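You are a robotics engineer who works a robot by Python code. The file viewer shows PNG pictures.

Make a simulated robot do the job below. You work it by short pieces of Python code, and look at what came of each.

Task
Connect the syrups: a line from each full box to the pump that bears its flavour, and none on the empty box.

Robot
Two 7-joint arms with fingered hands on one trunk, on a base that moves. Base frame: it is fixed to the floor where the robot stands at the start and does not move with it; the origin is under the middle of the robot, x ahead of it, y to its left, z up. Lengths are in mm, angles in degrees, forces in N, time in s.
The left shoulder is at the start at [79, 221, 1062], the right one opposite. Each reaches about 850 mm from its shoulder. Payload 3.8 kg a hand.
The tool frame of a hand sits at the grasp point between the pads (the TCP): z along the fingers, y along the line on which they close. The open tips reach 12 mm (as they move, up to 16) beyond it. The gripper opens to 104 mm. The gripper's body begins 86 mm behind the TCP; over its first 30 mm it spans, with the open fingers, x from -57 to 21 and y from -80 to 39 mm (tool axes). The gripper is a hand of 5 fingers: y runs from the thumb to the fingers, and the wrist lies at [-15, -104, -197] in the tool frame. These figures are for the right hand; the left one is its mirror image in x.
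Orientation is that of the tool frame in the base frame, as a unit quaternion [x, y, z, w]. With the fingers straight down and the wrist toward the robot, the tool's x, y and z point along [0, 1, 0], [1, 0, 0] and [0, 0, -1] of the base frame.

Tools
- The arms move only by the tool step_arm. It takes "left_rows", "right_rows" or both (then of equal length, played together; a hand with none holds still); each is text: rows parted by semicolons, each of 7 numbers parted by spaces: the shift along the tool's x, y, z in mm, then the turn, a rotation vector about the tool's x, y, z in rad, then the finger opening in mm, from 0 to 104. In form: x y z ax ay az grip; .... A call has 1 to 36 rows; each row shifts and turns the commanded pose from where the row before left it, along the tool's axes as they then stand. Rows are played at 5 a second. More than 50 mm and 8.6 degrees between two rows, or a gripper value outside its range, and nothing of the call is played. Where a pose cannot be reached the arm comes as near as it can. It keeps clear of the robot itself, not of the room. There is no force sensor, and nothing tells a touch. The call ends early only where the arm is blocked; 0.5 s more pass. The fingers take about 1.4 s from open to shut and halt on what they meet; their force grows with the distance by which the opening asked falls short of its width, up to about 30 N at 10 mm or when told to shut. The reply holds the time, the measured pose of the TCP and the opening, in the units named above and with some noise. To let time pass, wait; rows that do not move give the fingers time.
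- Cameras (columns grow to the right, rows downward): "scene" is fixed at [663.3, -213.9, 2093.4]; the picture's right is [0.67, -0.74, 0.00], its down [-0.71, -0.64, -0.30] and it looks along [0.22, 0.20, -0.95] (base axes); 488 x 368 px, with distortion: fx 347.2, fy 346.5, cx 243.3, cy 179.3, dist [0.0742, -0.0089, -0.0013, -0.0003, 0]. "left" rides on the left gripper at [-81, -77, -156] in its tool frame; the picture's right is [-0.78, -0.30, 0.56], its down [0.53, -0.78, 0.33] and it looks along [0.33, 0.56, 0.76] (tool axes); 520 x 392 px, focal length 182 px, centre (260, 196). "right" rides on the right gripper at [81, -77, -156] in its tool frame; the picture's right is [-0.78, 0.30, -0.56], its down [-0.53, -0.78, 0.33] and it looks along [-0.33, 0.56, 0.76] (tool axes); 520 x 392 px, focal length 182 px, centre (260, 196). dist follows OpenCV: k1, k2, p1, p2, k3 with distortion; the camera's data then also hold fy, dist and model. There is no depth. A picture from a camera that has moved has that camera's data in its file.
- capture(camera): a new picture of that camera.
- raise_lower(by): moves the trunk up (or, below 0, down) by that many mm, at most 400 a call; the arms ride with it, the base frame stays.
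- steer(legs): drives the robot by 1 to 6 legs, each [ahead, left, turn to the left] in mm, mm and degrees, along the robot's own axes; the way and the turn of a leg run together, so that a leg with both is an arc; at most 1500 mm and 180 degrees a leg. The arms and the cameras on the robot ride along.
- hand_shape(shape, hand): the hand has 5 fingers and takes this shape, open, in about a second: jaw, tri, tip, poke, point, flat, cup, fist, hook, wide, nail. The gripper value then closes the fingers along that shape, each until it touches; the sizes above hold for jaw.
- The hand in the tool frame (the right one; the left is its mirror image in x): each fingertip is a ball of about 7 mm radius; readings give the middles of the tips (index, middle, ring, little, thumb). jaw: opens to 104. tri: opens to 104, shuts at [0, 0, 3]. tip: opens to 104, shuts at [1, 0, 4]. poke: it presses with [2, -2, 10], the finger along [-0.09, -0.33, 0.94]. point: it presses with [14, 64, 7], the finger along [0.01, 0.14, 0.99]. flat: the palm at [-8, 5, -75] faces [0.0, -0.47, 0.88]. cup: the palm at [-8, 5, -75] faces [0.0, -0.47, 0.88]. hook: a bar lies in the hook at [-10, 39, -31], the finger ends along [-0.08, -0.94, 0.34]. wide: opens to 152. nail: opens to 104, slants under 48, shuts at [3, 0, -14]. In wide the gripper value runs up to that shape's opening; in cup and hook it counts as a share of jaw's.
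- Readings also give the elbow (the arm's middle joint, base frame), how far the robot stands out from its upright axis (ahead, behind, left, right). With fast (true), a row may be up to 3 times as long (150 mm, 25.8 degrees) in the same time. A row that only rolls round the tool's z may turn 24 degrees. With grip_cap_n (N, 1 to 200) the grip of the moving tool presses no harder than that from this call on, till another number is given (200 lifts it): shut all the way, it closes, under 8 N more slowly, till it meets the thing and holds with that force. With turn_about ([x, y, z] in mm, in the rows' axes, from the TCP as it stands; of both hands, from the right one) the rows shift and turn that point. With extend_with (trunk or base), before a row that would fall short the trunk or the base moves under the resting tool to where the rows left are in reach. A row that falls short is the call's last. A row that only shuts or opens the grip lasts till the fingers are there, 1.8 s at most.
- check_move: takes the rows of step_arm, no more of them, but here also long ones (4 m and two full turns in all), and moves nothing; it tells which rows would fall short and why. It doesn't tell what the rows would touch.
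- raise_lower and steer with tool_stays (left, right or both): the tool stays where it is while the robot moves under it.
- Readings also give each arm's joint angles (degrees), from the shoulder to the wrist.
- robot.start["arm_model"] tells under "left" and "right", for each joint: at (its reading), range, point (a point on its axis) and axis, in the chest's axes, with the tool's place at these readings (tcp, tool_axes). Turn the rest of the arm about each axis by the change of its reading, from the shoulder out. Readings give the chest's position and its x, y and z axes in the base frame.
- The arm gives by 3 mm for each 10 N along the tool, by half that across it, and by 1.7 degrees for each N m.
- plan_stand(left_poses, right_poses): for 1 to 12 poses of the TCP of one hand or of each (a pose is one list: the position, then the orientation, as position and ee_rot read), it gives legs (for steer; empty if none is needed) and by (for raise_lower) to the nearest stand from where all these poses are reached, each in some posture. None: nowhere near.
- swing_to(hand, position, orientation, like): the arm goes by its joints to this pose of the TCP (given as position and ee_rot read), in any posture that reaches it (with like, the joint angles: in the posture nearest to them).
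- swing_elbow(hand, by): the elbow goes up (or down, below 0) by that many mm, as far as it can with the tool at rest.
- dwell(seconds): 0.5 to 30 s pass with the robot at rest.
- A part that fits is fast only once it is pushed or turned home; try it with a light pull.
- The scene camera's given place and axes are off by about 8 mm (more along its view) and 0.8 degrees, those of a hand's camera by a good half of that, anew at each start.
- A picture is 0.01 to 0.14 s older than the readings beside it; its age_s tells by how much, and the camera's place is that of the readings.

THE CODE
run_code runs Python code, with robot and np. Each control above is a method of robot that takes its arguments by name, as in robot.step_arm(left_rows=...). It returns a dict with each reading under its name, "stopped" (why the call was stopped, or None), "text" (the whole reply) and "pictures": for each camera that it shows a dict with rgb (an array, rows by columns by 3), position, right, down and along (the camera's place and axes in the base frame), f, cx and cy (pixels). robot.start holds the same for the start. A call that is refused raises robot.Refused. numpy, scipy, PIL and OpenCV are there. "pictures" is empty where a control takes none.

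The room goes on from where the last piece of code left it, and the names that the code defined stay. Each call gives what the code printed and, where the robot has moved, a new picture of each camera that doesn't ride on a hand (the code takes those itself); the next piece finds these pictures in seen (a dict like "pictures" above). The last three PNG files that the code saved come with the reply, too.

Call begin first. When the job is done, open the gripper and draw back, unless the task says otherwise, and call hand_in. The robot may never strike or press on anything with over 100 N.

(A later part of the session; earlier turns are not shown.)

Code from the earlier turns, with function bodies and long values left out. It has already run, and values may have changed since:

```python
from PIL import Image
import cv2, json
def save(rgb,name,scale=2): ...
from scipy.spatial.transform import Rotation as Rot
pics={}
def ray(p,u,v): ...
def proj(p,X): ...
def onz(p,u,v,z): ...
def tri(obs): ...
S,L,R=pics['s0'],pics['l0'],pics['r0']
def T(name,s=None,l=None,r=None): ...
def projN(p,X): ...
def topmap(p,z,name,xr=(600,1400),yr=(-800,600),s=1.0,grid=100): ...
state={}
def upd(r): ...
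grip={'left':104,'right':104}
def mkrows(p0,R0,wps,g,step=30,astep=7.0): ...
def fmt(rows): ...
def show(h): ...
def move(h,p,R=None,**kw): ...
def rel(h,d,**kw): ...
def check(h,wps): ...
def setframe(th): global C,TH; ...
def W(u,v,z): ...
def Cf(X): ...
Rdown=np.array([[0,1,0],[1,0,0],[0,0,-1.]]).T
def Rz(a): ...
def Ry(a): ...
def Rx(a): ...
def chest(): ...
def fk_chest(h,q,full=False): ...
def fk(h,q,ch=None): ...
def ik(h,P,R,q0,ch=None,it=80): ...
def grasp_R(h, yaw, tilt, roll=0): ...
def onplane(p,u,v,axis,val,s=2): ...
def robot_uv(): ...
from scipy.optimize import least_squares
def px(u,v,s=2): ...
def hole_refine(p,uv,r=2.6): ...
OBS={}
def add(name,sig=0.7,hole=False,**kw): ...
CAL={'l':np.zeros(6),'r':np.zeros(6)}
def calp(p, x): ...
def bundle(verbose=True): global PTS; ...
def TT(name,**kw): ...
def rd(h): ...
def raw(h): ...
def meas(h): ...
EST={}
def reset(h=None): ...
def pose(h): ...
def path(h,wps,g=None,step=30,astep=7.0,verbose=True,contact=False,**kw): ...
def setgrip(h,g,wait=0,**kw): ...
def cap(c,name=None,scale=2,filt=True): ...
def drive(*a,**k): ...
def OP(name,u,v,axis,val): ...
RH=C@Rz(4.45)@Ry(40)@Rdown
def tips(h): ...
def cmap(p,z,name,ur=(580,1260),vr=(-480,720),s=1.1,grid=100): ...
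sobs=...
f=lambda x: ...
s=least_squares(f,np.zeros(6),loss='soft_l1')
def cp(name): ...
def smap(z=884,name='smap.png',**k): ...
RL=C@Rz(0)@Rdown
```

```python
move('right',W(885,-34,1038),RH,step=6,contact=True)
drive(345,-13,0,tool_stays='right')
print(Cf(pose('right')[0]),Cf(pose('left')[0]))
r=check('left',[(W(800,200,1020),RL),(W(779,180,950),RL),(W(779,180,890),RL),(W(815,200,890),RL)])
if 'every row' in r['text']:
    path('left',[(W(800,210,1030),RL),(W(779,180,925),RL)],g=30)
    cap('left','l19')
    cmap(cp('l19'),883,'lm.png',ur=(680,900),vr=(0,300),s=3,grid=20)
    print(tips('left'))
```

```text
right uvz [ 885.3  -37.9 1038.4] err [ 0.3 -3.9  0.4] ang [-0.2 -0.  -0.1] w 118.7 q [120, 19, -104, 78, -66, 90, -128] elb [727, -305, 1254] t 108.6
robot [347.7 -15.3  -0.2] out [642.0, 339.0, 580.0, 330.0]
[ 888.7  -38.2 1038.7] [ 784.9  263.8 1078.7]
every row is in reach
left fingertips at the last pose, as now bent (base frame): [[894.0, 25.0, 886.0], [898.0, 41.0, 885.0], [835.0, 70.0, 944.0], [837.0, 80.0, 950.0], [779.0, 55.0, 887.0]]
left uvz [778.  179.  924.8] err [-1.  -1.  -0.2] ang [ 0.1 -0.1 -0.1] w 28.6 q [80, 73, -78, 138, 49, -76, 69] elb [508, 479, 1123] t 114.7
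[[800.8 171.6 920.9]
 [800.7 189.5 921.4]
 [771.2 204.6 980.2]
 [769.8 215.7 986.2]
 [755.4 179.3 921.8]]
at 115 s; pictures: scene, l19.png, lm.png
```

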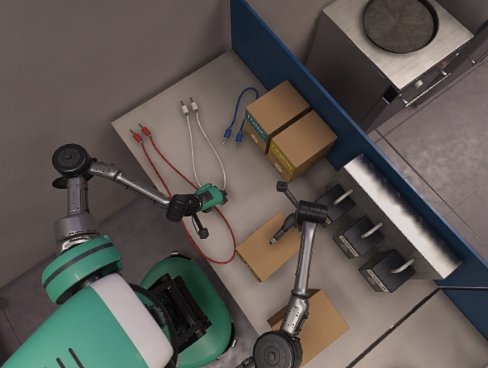

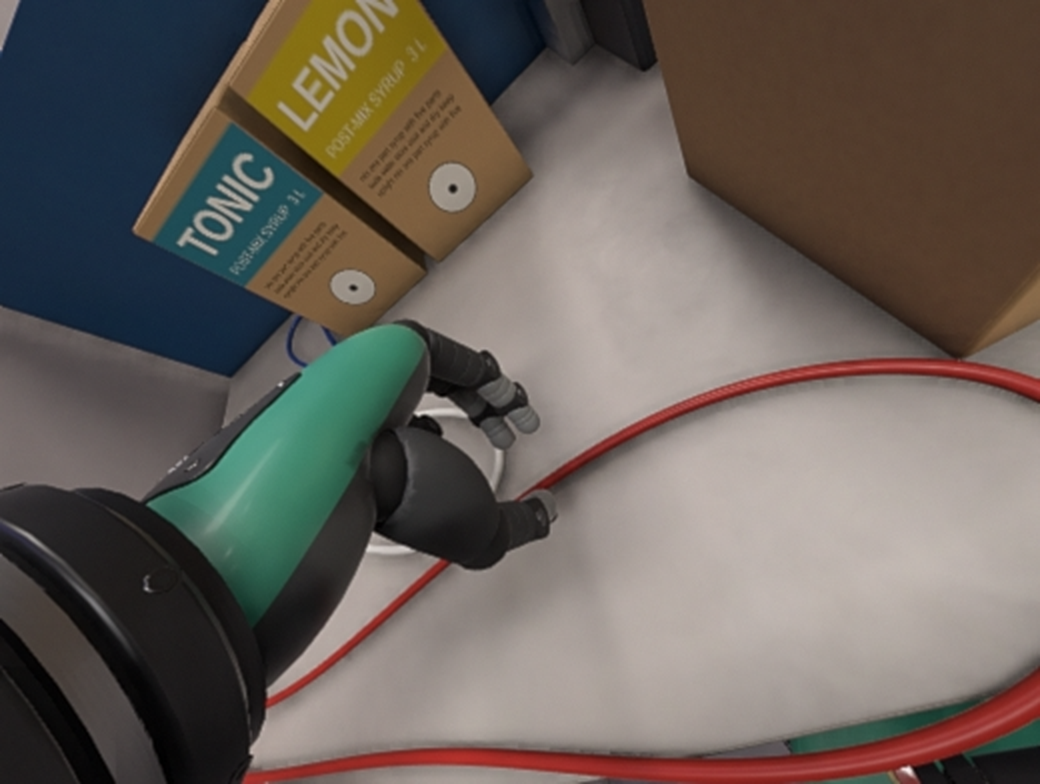

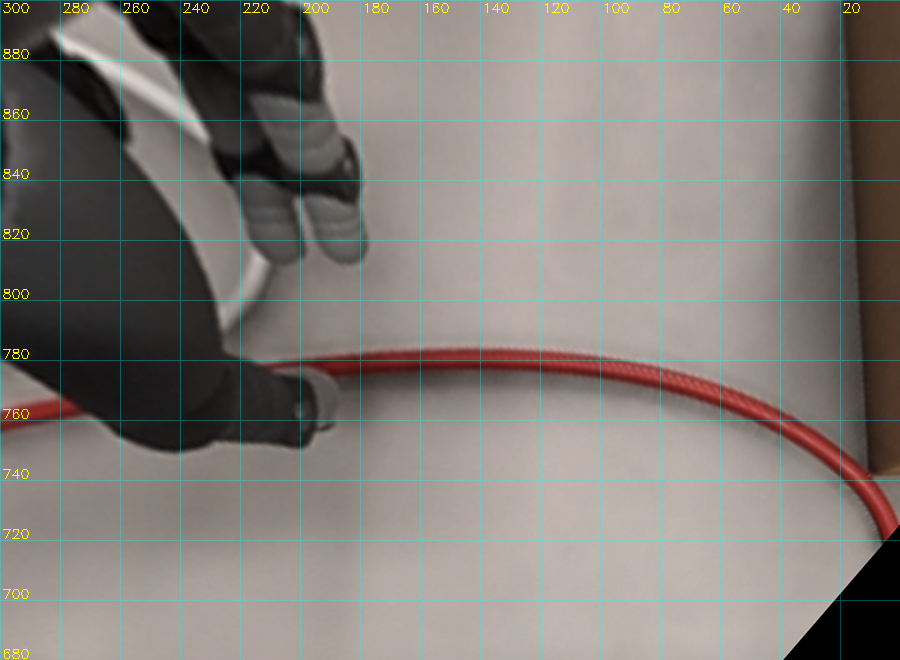

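```python
move('left',W(779,168,903),RL,step=10)
for z in (899,896,893,890,887):
    move('left',W(779,168,z),RL,step=3,contact=True,verbose=False)
    e=Cf(meas('left')[0])-np.array([779,168,z])
    print(z,e,np.array(state['left_fingertips'])[[0,1,4]].tolist())
    if e[2]>2.2: break
cap('left','l20')
```

```text
left uvz [780.6 168.6 902.3] err [ 1.6  0.6 -0.7] ang [ 0.2 -0.1  0.1] w 28.6 q [78, 70, -80, 137, 44, -75, 72] elb [517, 475, 1113] t 115.6
899 [0.5 0.3 0.3] [[-7.8, 22.4, 4.0], [10.1, 22.3, 3.5], [-0.1, -23.0, 3.1]]
896 [ 1.3 -0.9 -0.1] [[-7.8, 22.4, 4.0], [10.1, 22.3, 3.5], [-0.1, -23.0, 3.1]]
893 [ 1.2 -0.1 -0.1] [[-7.8, 22.4, 4.0], [10.1, 22.3, 3.5], [-0.1, -23.0, 3.1]]
890 [0.8 0.1 1.8] [[-9.1, 22.2, 3.3], [10.1, 22.3, 3.5], [0.5, -21.4, 3.6]]
887 [0.6 0.2 5. ] [[-9.1, 22.2, 3.3], [7.6, 21.9, 4.0], [0.5, -21.4, 3.6]]
at 119 s; pictures: scene, l20.png
```

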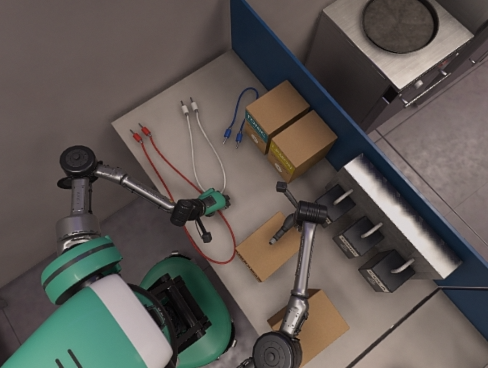

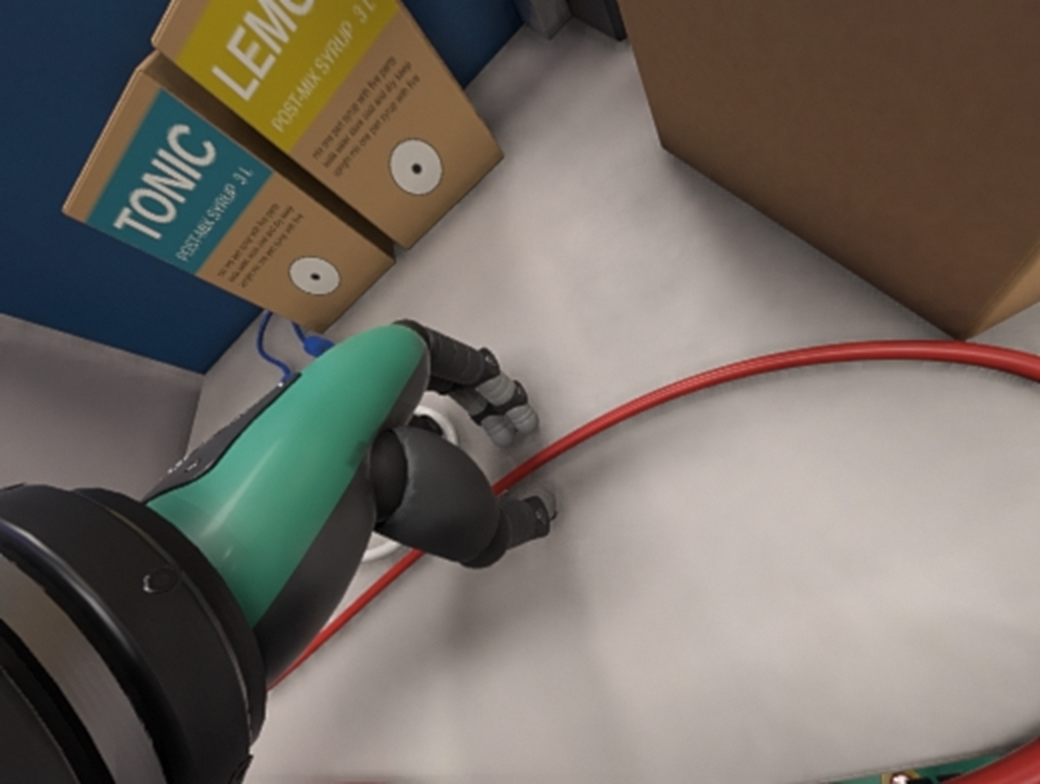

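```python
ZT=881
move('left',W(779,168,892.3),RL,step=3,contact=True,verbose=False)
setgrip('left',0,grip_cap_n=6)
path('left',[(W(779,168,896),RL),(W(815,192,896),RL)],step=6)
cap('left','l21')
setgrip('left',30)
move('left',W(815,192,960),RL,step=15)
cap('left','l22')
smap()
```

```text
left width 0.0 tips [[-10.7, 5.1, 5.0], [9.6, 4.9, 5.2], [25.2, -7.2, -55.3], [36.3, -8.6, -61.3], [0.0, -9.4, 4.8]]
left uvz [815.  191.3 895.9] err [ 0.  -0.7 -0.1] ang [-0.2 -0.   0.1] w 0.0 q [77, 71, -79, 130, 46, -70, 66] elb [514, 471, 1114] t 123.4
left width 29.6 tips [[-9.0, 21.8, 3.5], [9.1, 21.5, 3.9], [24.9, -7.2, -55.9], [37.1, -7.9, -62.9], [0.5, -23.2, 3.4]]
left uvz [816.3 191.8 959.6] err [ 1.3 -0.2 -0.4] ang [-0.1 -0.1  0.1] w 30.3 q [84, 71, -75, 131, 56, -76, 62] elb [519, 474, 1132] t 126.1
at 126 s; pictures: scene, l21.png, l22.png, smap.png
```

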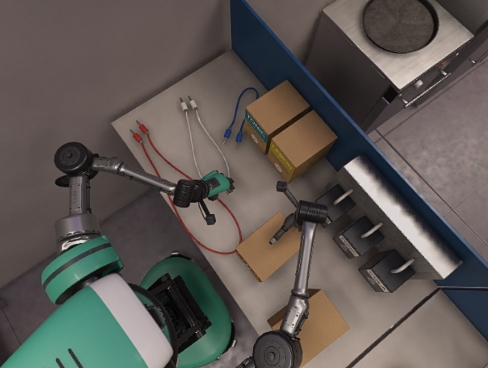

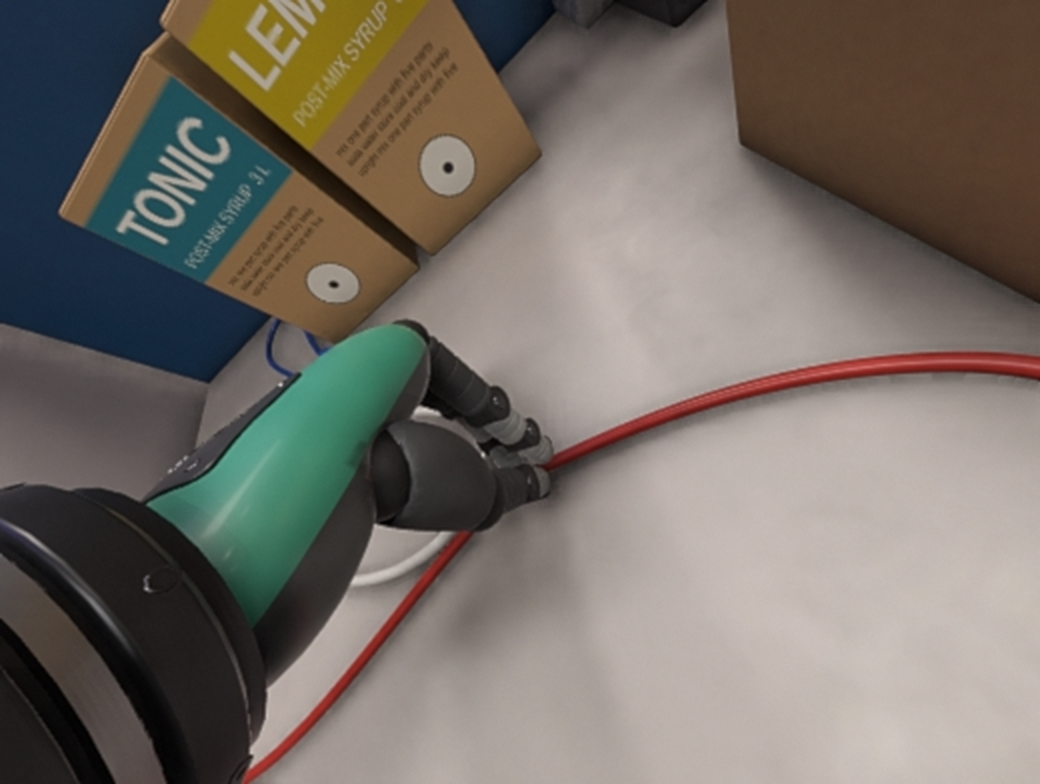

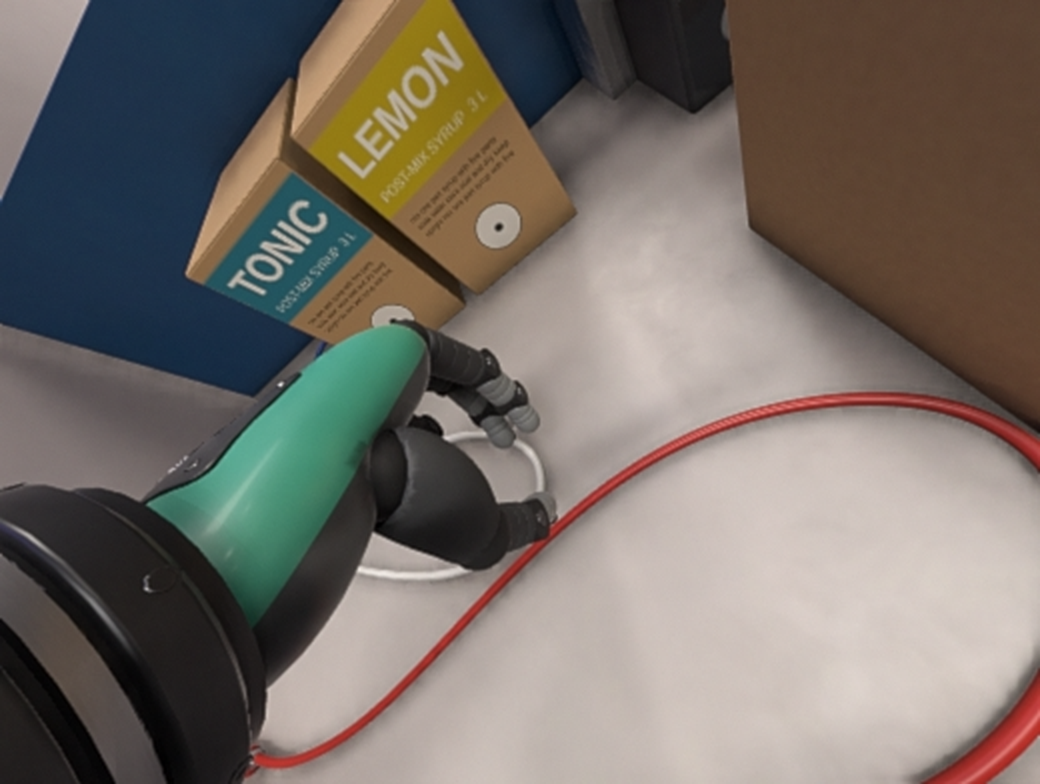

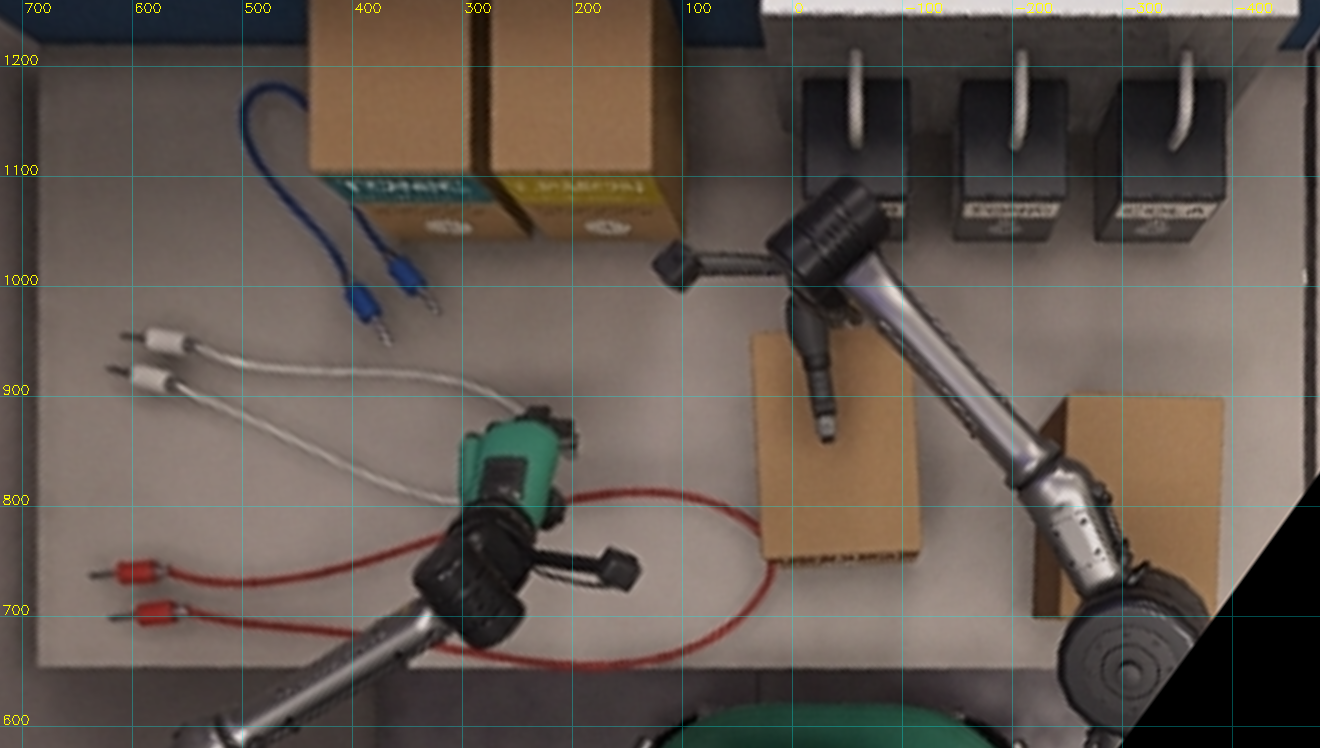

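```python
move('left',W(815,230,1060),RL,step=25)
path('right',[(W(866,-37,1035),RH),(W(813,-48,1035),RH)],step=6,contact=True)
cap('right','r23')
move('right',W(842,-48,1040),RH,step=8,contact=True)
move('right',W(850,-48,1135),RH,step=20)
reset('right')
cap('right','r24')
smap()
```

```text
left uvz [ 815.5  231.8 1060.8] err [0.5 1.8 0.8] ang [-0.2 -0.   0.1] w 30.3 q [93, 74, -65, 126, 72, -84, 51] elb [502, 482, 1157] t 127.5
right uvz [ 819.1  -47.5 1033.9] err [ 6.1  0.5 -1.1] ang [ 0.1 -1.2 -0.3] w 118.9 q [121, 22, -105, 82, -67, 89, -128] elb [656, -316, 1256] t 130.8
right uvz [ 842.1  -48.1 1038.6] err [ 0.1 -0.1 -1.4] ang [-0.1  0.1 -0.2] w 118.2 q [119, 18, -104, 73, -66, 92, -133] elb [660, -299, 1248] t 132.0
right uvz [ 850.4  -45.7 1133.5] err [ 0.4  2.3 -1.5] ang [ 0.  -0.1 -0.3] w 118.6 q [126, 12, -101, 59, -62, 102, -138] elb [655, -272, 1282] t 133.4
at 133 s; pictures: scene, r23.png, r24.png, smap.png
```

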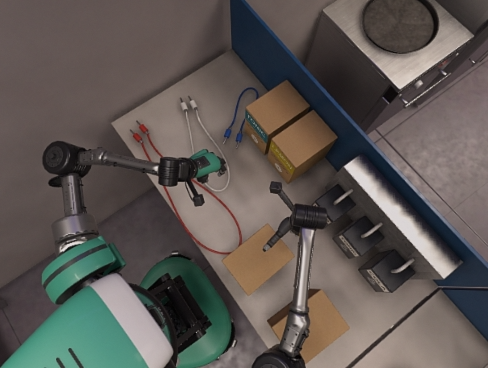

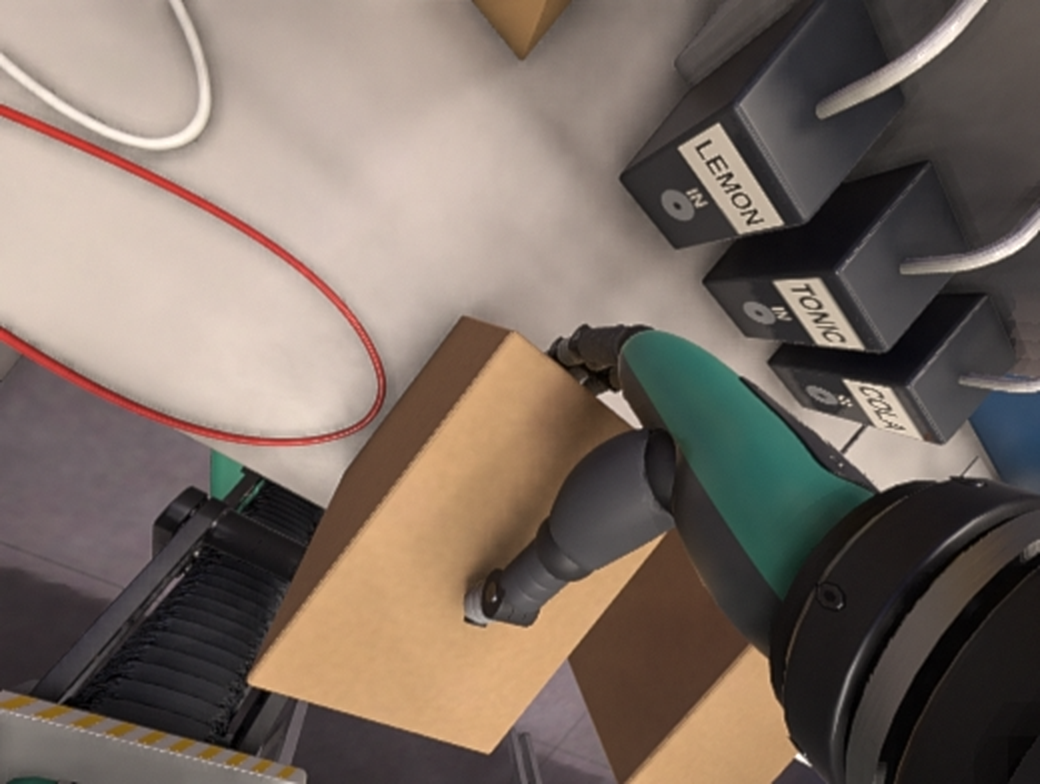

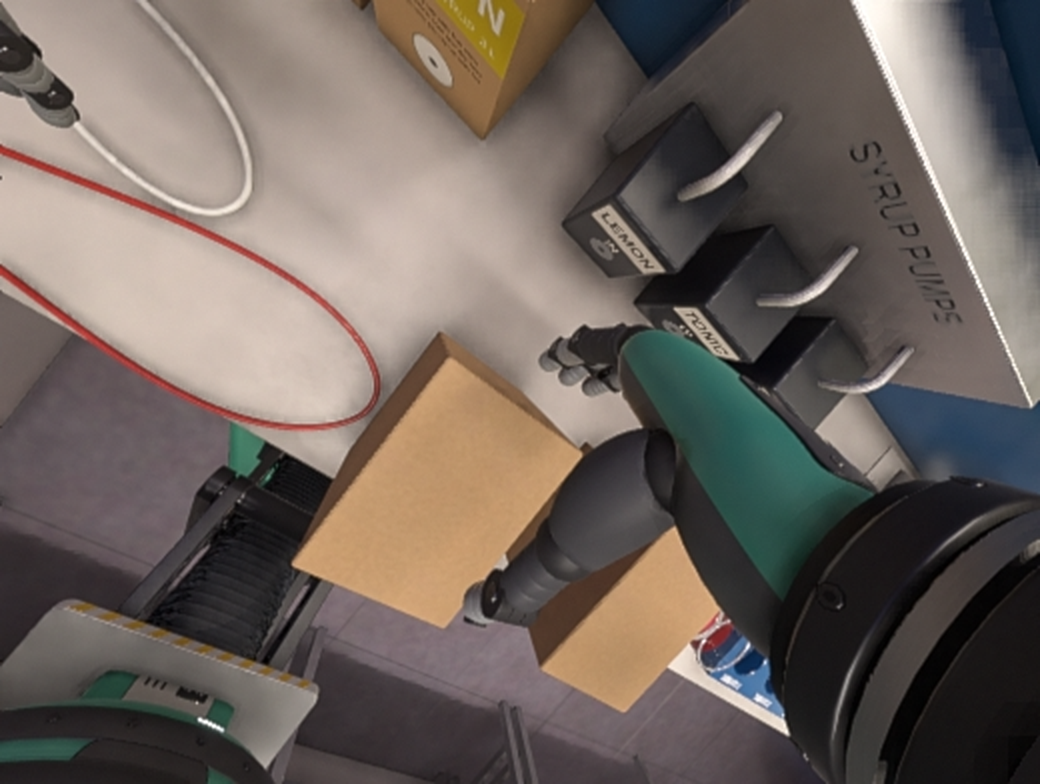

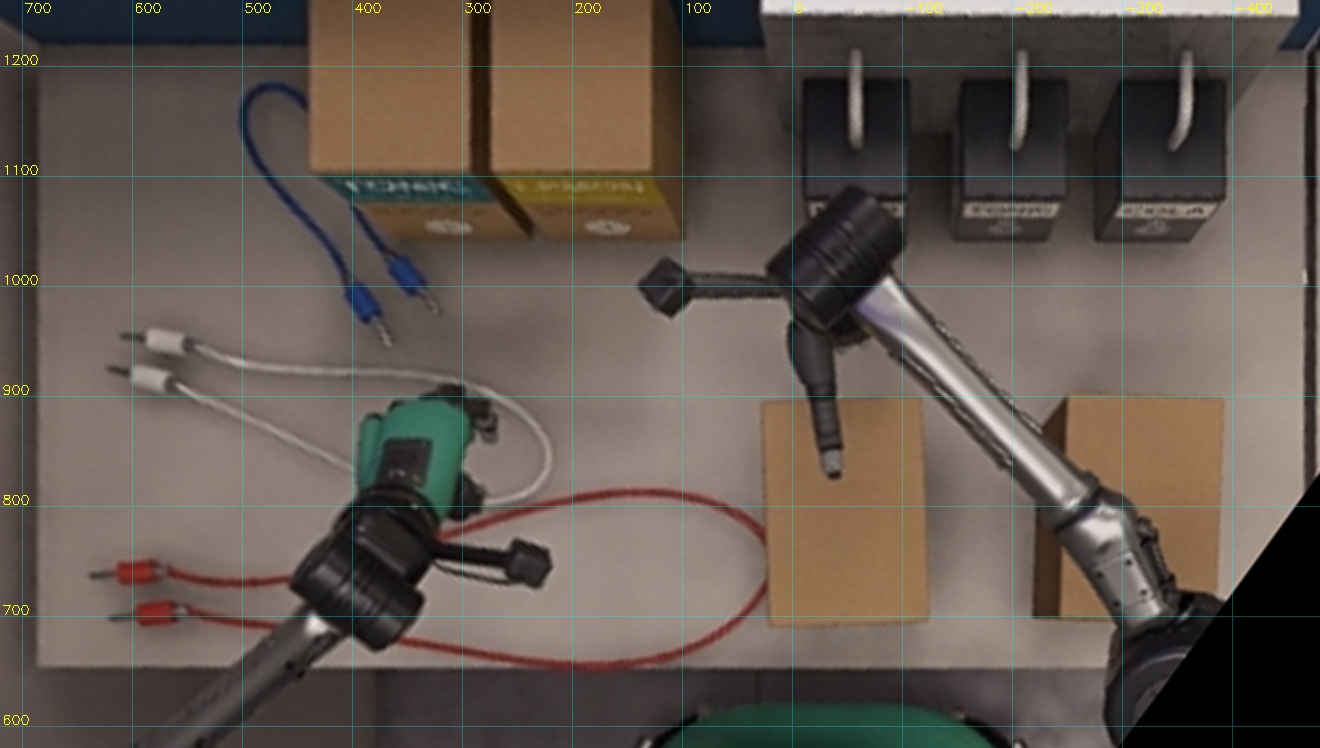

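```python
import time
add('lemon',0.25,True,l19=(452,188,3.5),l20=(416,168,3.5),l21=(448,167,3.5),l22=(499,227,3),l18=(536,398),l13=(500,243),r22=(424,12,3.5),r21=(383,105,3.5),r23=(383,105,3.5),r24=(433,60,3))
del OBS['lemon']['r23']
add('tonic',0.25,True,l19=(353,287,3),l20=(315,276,3),l21=(333,284,3))
add('pL',0.3,True,r22=(644,265),r23=(677,205),r24=(602,248,1.6),l18=(604,264,1.6))
add('pT',0.3,True,r23=(758,313),r13=(204,372))
add('pC',0.3,True,r23=(820,394,1.8),r14=(107,256,3),r15=(130,301),r13=(326,259,1.6),r1=(509,257,1.6))
def bundle(verbose=True):
    global PTS
    names=list(OBS); views=sorted({k for n in names for k in OBS[n]})
    X0=[tri([(cp(k),*o[0]) for k,o in OBS[n].items()])[0] for n in names]
    def unpack(x):
        cal={'l':x[0:6],'r':x[6:12]}; P=x[12:12+3*len(names)].reshape(-1,3); V=x[12+3*len(names):].reshape(-1,6)
        return cal,P,V
    def res(x,det=False):
        cal,P,V=unpack(x); r=[]; D=[]
        pc={k:calp(pics[k],cal[k[0]]+V[i]) for i,k in enumerate(views)}
        for n,X in zip(names,P):
            for k,(uv,s) in OBS[n].items():
                e=proj(pc[k],X)-uv; r+=list(e/s); D.append((n,k,e))
        if det: return D
        r+=list(x[:12]/np.tile([4,4,4,.5,.5,.5],2))
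        r+=list((V/np.array([.9,.9,.9,.13,.13,.13])).ravel())
        return np.array(r)
    x0=np.r_[CAL['l'],CAL['r'],np.ravel(X0),np.zeros(6*len(views))]
    s=least_squares(res,x0,loss='soft_l1',max_nfev=25)
    cal,P,V=unpack(s.x); CAL.update(cal); PTS=dict(zip(names,P))
    cov=np.linalg.inv(s.jac.T@s.jac); sd=np.sqrt(np.diag(cov))
    with np.printoptions(precision=2):
        print('cal',cal,'sd',sd[:12]); print('view rms',np.sqrt((V**2).mean(0)))
        if verbose:
            for i,n in enumerate(names): print(n,Cf(PTS[n]),sd[12+3*i:15+3*i])
        D=res(s.x,True); print('rms px',np.sqrt(np.mean([e@e for _,_,e in D])))
        print([(n,k,e) for n,k,e in D if np.linalg.norm(e)>1.6])
bundle()
def chest_at(u,v,hd,dz=0):
    cu,cv,ch=robot_uv(); c0,R0=chest()
    loc=Rz(-ch)@(Cf(c0)-np.array([cu,cv,0]))
    return W(*(np.array([u,v,dz])+Rz(hd)@loc)), Rz(hd-ch)@R0
for st in [(410,60,0),(420,100,0),(400,60,15)]:
    ch=chest_at(*st)
    for P,R in [(W(985,390,893),grasp_R('left',211,15)),(W(900,300,930),grasp_R('left',260,15)),(W(930,150,930),grasp_R('left',330,15))]:
        q,ep,ea,el=ik('left',P,R,state['left_joint angles'],ch); print(st,Cf(P),q.round(),round(ep,1),round(ea,1),Cf(el))
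```

```text
big refine lemon r21 [-0.5  1.2]
big refine lemon r23 [-1.2 -6.2]
big refine pT r13 [ 1.2 -0.5]
big refine pC r13 [ 0.6 -1.4]
cal {'l': array([-1.88, -0.61,  5.91, -0.14,  0.4 , -0.34]), 'r': array([-2.51, -1.34, -1.52, -0.16,  0.11, -0.17])} sd [1.26 1.29 1.3  0.12 0.12 0.11 1.11 0.9  1.31 0.11 0.13 0.11]
view rms [0.37 0.42 0.35 0.05 0.04 0.05]
tonic [1040.16  297.71  925.83] [1.07 0.81 1.81]
lemon [1040.27  157.8   925.75] [0.9  0.67 1.7 ]
cola [814.11 -41.35 926.78] [0.87 0.68 2.14]
empty [ 798.67 -185.55  926.45] [0.87 0.79 2.09]
eBR [ 973.65 -247.06 1069.46] [0.97 0.92 2.04]
eBL [ 973.76 -124.81 1069.35] [0.97 0.71 1.95]
eFR [ 800.6  -248.03 1067.87] [0.73 0.77 2.  ]
eFL [ 799.84 -125.32 1065.82] [0.76 0.72 1.96]
cBR [ 992.91  -90.71 1069.67] [0.89 0.7  1.94]
cBL [ 984.18   32.39 1068.74] [1.34 0.96 2.17]
cFL [ 811.64   18.39 1068.54] [0.91 1.08 2.2 ]
cFR [ 820.3  -103.52 1066.42] [0.8  0.74 2.18]
wallTL [1219.17  685.64 1178.74] [5.22 3.52 2.41]
tonicTFL [1043.19  358.83 1069.41] [1.85 1.3  1.92]
wallTR [ 1228.03 -1482.52  1174.59] [ 5.5  21.23  4.6 ]
cardBL [1044.8  -704.96  889.61] [2.06 6.   5.17]
ccorner [ 654.02 -476.66  874.5 ] [1.66 2.76 3.76]
pL [1039.73  -60.89  927.26] [1.33 1.44 2.95]
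pT [1040.73 -190.73  925.93] [1.26 1.43 2.52]
pC [1041.22 -320.52  925.51] [1.1  1.31 1.98]
rms px 0.6205901047614133
[('eFR', 'r1', array([ 0.99, -1.9 ])), ('cBR', 'r2', array([0.64, 1.53])), ('cFL', 'l1', array([-0.55,  1.74])), ('cFL', 'l5', array([-0.16, -2.05])), ('cFR', 'l2', array([1.15, 1.46]))]
(410, 60, 0) [985. 390. 893.] [ 73.  48. -55.  53. 107. -84. -55.] 0.0 0.0 [ 659.3  485.  1076.9]
(410, 60, 0) [900. 300. 930.] [ 70.  80. -67. 119.  76. -50.  37.] 0.0 0.0 [ 534.9  565.8 1124.4]
(410, 60, 0) [930. 150. 930.] [ 100.   30.  -98.  109.   55. -102.  142.] 0.0 0.0 [ 726.   405.  1157.3]
(420, 100, 0) [985. 390. 893.] [ 70.  50. -56.  64. 106. -80. -48.] 0.0 0.0 [ 658.7  532.7 1070.6]
(420, 100, 0) [900. 300. 930.] [ 71.  76. -67. 124.  69. -53.  46.] 0.0 0.0 [ 561.2  600.1 1116.7]
(420, 100, 0) [930. 150. 930.] [ 103.   23. -101.  106.   59. -102.  147.] 0.0 0.0 [ 749.   409.1 1170.7]
(400, 60, 15) [985. 390. 893.] [ 91.   7. -60.   4. 100. -90. -75.] 19.1 0.7 [ 669.   375.2 1127.8]
(400, 60, 15) [900. 300. 930.] [ 76.  51. -68. 104.  74. -58.  30.] 0.0 0.0 [ 522.   541.6 1083. ]
(400, 60, 15) [930. 150. 930.] [ 97.  10. -95.  92.  51. -98. 131.] 0.0 0.0 [ 667.5  382.4 1143.8]
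at 133 s; pictures: none, as the robot has not moved
```

```python
PORT={'tonic':np.array([1040.3,297.7,925.9]),'lemon':np.array([1040.3,157.8,925.9]),'pL':np.array([1040.3,-60.8,925.9]),'pT':np.array([1040.5,-190.7,925.9]),'pC':np.array([1040.8,-320.6,925.9])}
move('right',W(800,-200,1140),C@Ry(20)@Rdown,step=25,g=60)
upd(robot.hand_shape(shape='tri',hand='right')); grip['right']=104
drive(410,55,0)
print(Cf(pose('left')[0]),Cf(pose('right')[0]))
Rg=grasp_R('left',211,15)
wps=[(W(900,330,1040),grasp_R('left',250,15)),(W(950,380,990),Rg)]
r=check('left',wps+[(W(985,390,893),Rg)])
if 'every row' in r['text']:
    path('left',wps,g=40)
    cap('left','l23')
    cmap(cp('l23'),890,'lm.png',ur=(920,1080),vr=(290,470),s=5,grid=20)
```

```text
right uvz [ 800.4 -203.2 1140.2] err [ 0.4 -3.2  0.2] ang [ 0.  -0.1  0. ] w 56.0 q [137, 53, -102, 104, -76, 92, -130] elb [551, -452, 1271] t 135.3
robot [412.2  55.6  -0.6] out [542.0, 363.0, 568.0, 505.0]
[ 878.3  301.2 1061.5] [ 864.8 -132.7 1139.9]
every row is in reach
left fingertips at the last pose, as now bent (base frame): [[1040.0, 176.0, 890.0], [1056.0, 182.0, 886.0], [1075.0, 219.0, 939.0], [1086.0, 225.0, 942.0], [1033.0, 221.0, 889.0]]
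left uvz [951.  380.3 989. ] err [ 1.   0.3 -1. ] ang [-0.  -0.1 -0.2] w 38.7 q [84, 60, -64, 70, 116, -86, -45] elb [624, 516, 1124] t 141.3
at 141 s; pictures: scene, l23.png, lm.png
```

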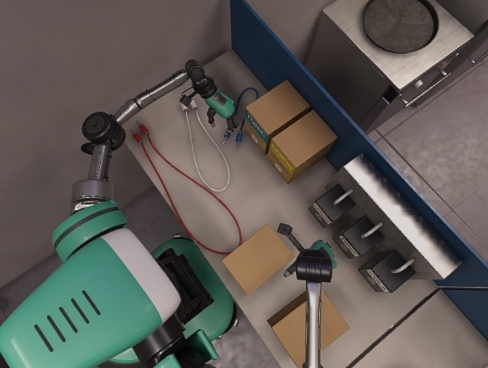

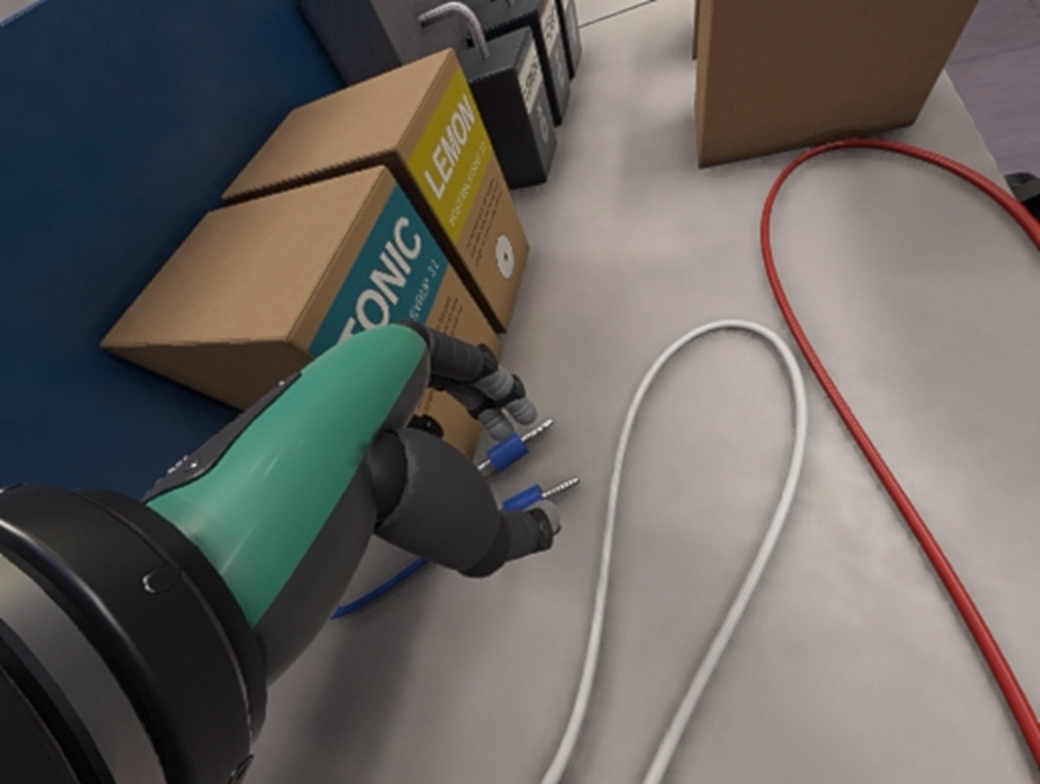

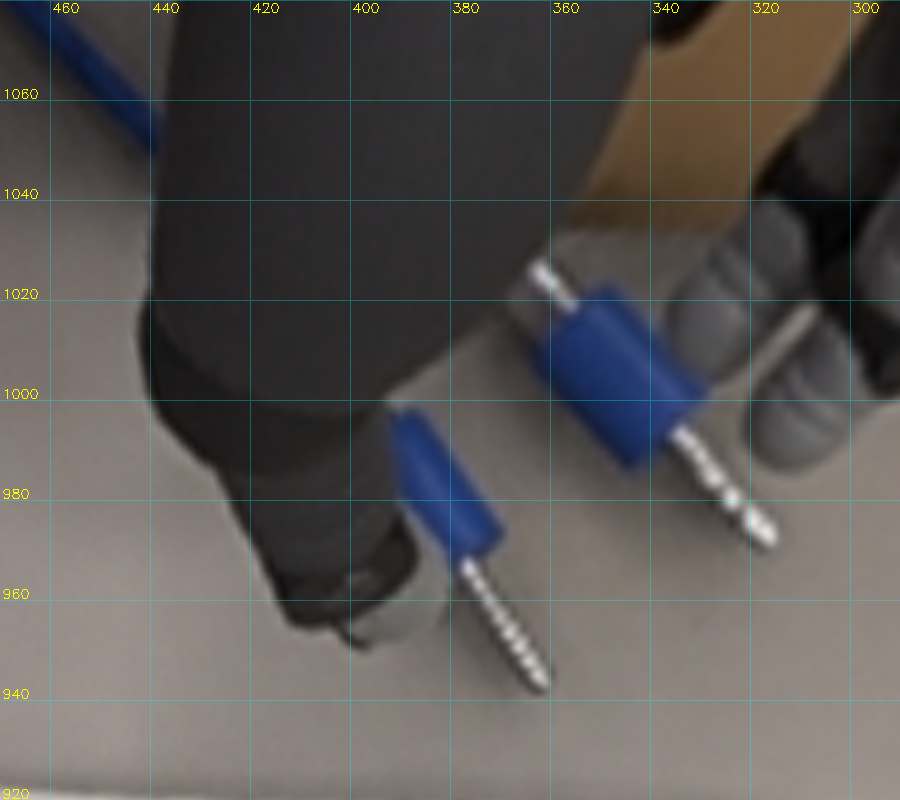

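```python
Rg=grasp_R('left',210.6,15)
def plug_tcp(h,center,R,back=2.0,z=894.5):
    # center: plug body centre (u,v); returns TCP in base frame
    d=(R@np.array([1 if h=='right' else -1,0,0.])); d[2]=0; d/=np.linalg.norm(d)
    P=W(center[0],center[1],0)-d*back-R[:,2]*2.5; P[2]=z
    return P
Pg=plug_tcp('left',(982.3,385.4),Rg); print(Cf(Pg))
path('left',[(Pg+[0,0,70],Rg),(Pg+[0,0,28],Rg)],g=33,step=12)
cap('left','l24')
cmap(cp('l24'),892,'lm.png',ur=(920,1080),vr=(290,470),s=5,grid=20)
print(tips('left'))
```

```text
[984.6 386.7 894.5]
left uvz [982.6 387.6 922.1] err [-2.   0.9 -0.4] ang [ 0.   0.  -0.2] w 34.2 q [80, 52, -64, 55, 113, -84, -54] elb [657, 490, 1105] t 145.2
[[ 987.8  361.6  920.7]
 [1002.9  370.5  916.1]
 [1013.1  413.2  968.5]
 [1023.4  419.3  973.7]
 [ 970.5  407.1  919.6]]
at 145 s; pictures: scene, l24.png, lm.png
```

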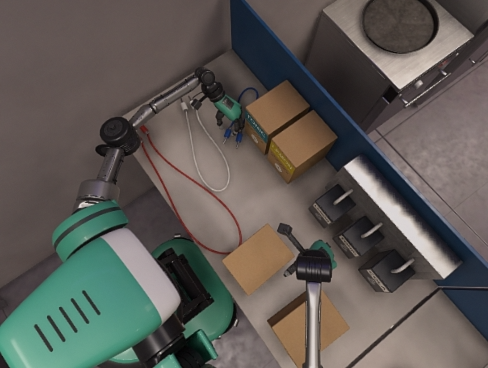

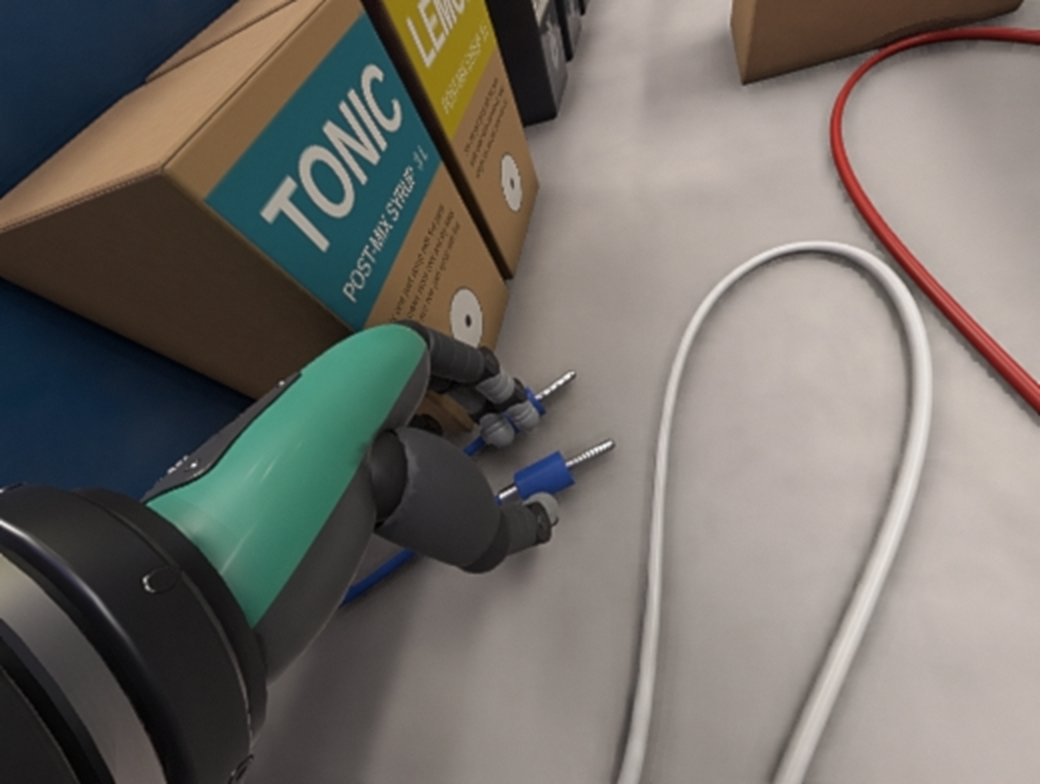

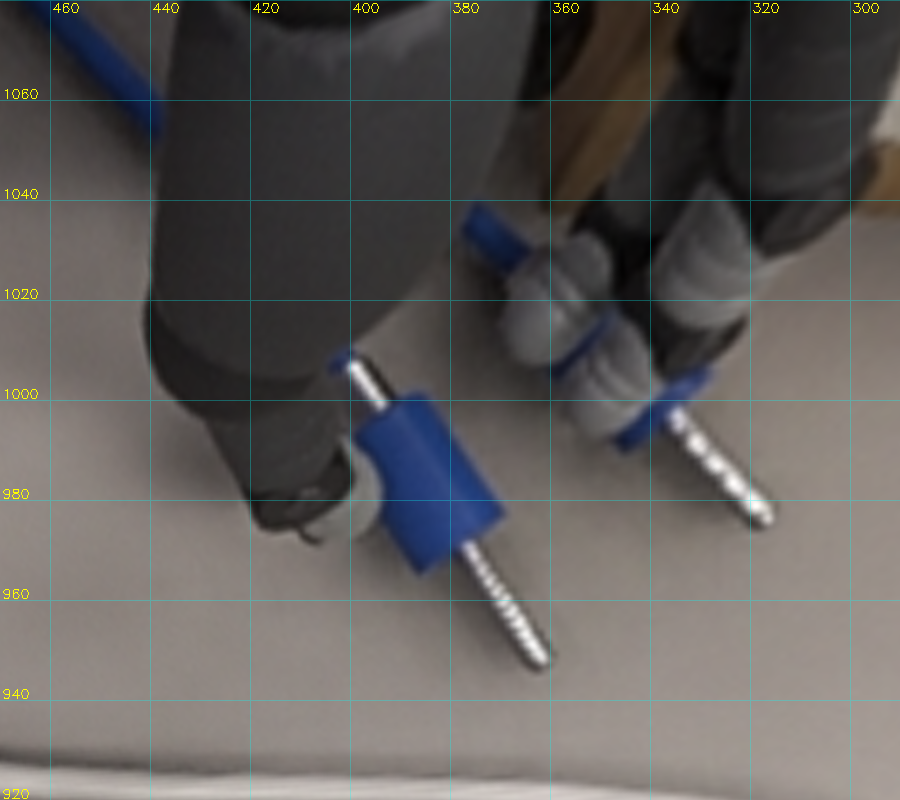

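```python
Pg=plug_tcp('left',(983.8,385.5),Rg)
move('left',Pg,Rg,step=7)
cap('left','l25')
setgrip('left',0,wait=1,grip_cap_n=200)
cap('left','l26')
move('left',Pg+[0,0,30],Rg,step=8)
print(state['left_fingertips'])
cap('left','l27')
def crop(name,box,out,scale=8):
    im=Image.fromarray(pics[name]['rgb'].astype(np.uint8)).crop(box); im=im.resize((im.width*scale,im.height*scale),Image.BICUBIC)
    if out: im.save(out)
    return im
def strip(names,box,out,scale=5):
    ims=[crop(n,box,None,scale) for n in names]; Wd=sum(i.width for i in ims)
    o=Image.new('RGB',(Wd,ims[0].height)); x=0
    for i in ims: o.paste(i,(x,0)); x+=i.width
    o.save(out)
strip(['l25','l26','l27'],(225,185,315,275),'strip.png')
```

```text
RESET estimate
left uvz [988.  386.4 901.8] err [ 1.9 -0.4  7.3] ang [-0.7 -1.  -0.1] w 34.1 q [78, 50, -64, 52, 113, -83, -58] elb [663, 480, 1092] t 148.4
left width 16.4 tips [[-9.4, 10.7, 2.9], [8.5, 11.6, 2.7], [25.0, -7.5, -57.8], [35.7, -7.9, -62.9], [-0.8, -18.6, 1.6]]
   RESET estimate
left uvz [986.6 386.2 918.5] err [ 0.5 -0.7 -6. ] ang [0.7 1.1 0.4] w 12.7 q [81, 51, -67, 54, 114, -84, -54] elb [663, 485, 1106] t 151.8
[[-10.4, 11.1, 4.2], [9.2, 11.7, 3.2], [24.8, -4.8, -64.5], [36.9, -5.3, -69.6], [0.2, -17.6, 2.4]]
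at 152 s; pictures: scene, l26.png, l27.png, strip.png
```

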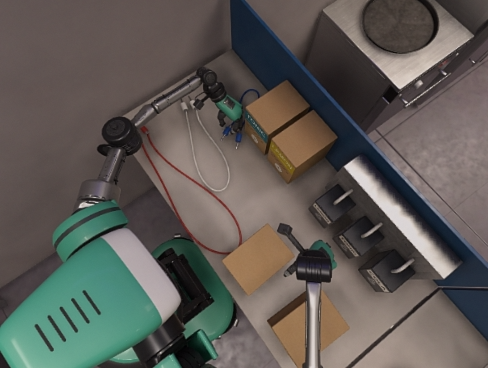

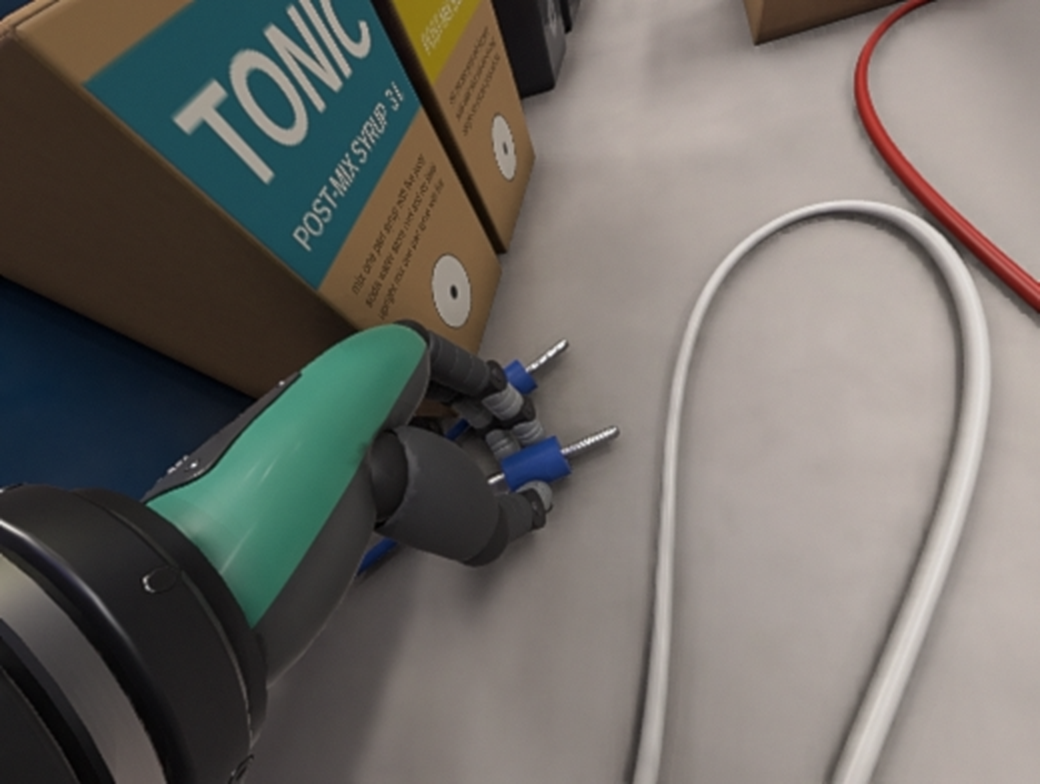

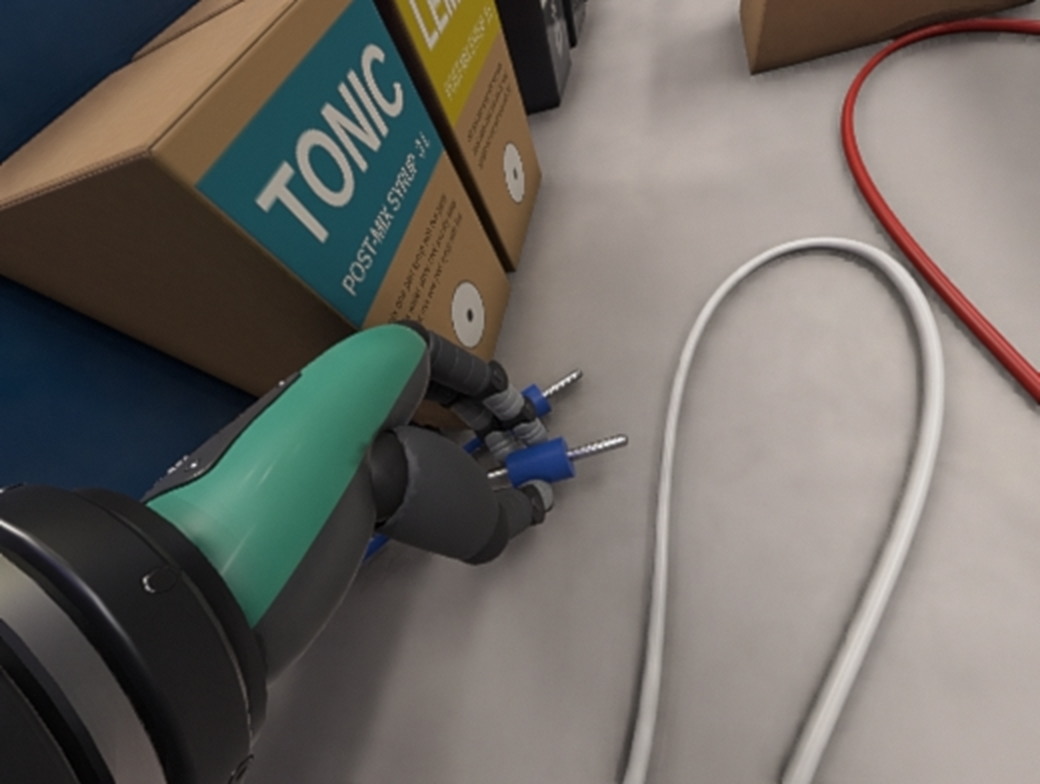

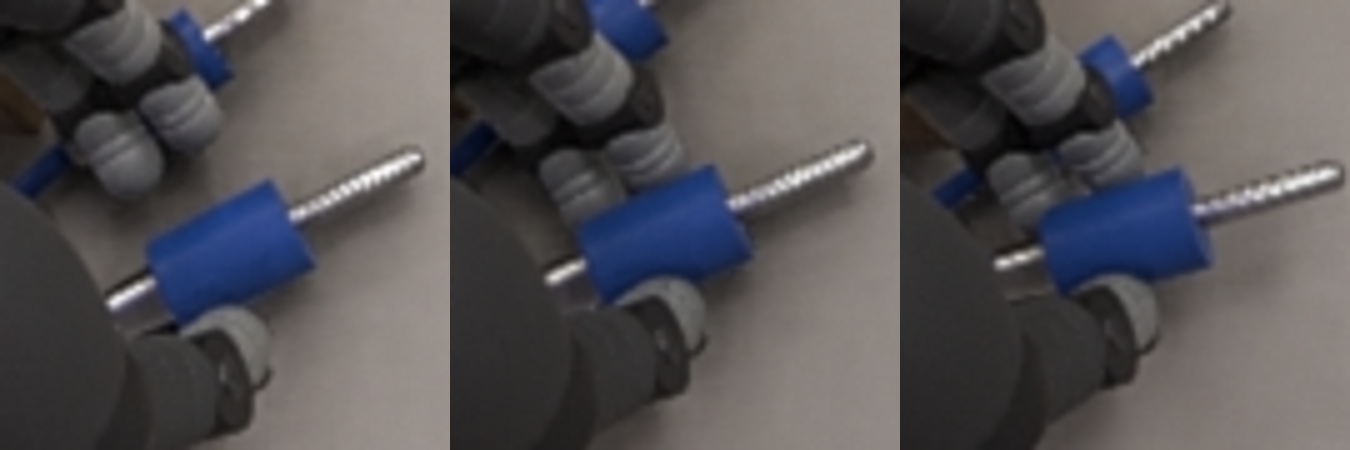

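```python
def path(h,wps,g=None,step=30,astep=7.0,verbose=True,contact=False,**kw):
    if g is not None: grip[h]=g
    p0,R0=pose(h)
    rows=mkrows(p0,R0,wps,grip[h],step,astep)
    grip[h]=rows[-1][6]
    ok=True
    for i in range(0,len(rows),36):
        r=upd(robot.step_arm(**{h+'_rows':fmt(rows[i:i+36])},**kw))
        if r.get('stopped') or 'short' in r['text']: print(r['text'][:600]); ok=False; break
    Rt=[w[1] for w in wps if w[1] is not None]; Rt=Rt[-1] if Rt else R0
    pt=np.array(wps[-1][0],float); pm,Rm=meas(h)
    e=pm-pt; ea=Rot.from_matrix(Rm@Rt.T).as_rotvec()
    dist=sum(np.linalg.norm(x[:3]) for x in rows)
    big=np.linalg.norm(e)>4+0.008*dist
    if big and not contact: print('   !! large error')
    if not ok: reset(h); print('   RESET estimate')
    elif contact or big: EST[h]=[pt,Rt,EST[h][2]]
    else:
        V=EST[h][2]+0.15**2+(0.003*dist)**2; k=V/(V+0.8**2)
        EST[h]=[pt+k*e,Rot.from_rotvec(0.5*ea).as_matrix()@Rt,V*(1-k)]
    if verbose:
        print(h,'uvz',Cf(pm),'err',Cf(e),'ang',np.degrees(Cf(ea)),'w',state[h+'_width'],'q',np.round(state[h+'_joint angles']).astype(int).tolist(),'elb',Cf(state[h+'_elbow']).round().astype(int).tolist(),'t',state['time_s'])
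    r['err']=Cf(e)
    return r
path('left',[(W(960,365,925),grasp_R('left',220,15)),(W(945,300,930),grasp_R('left',250,15))],step=10,astep=5)
cap('left','l28')
move('right',W(880,20,1130),C@Ry(20)@Rdown,step=25)
cap('right','r25')
```

```text
left uvz [943.  300.5 927.2] err [-2.   0.5 -2.8] ang [-0.1 -0.2 -0.5] w 12.9 q [75, 72, -69, 105, 89, -51, 14] elb [574, 549, 1114] t 156.6
right uvz [ 880.    22.1 1129.4] err [-0.   2.1 -0.6] ang [-0.  0.  0.] w 97.2 q [133, 27, -100, 93, -74, 88, -117] elb [681, -274, 1307] t 158.9
at 159 s; pictures: scene, l28.png, r25.png
```

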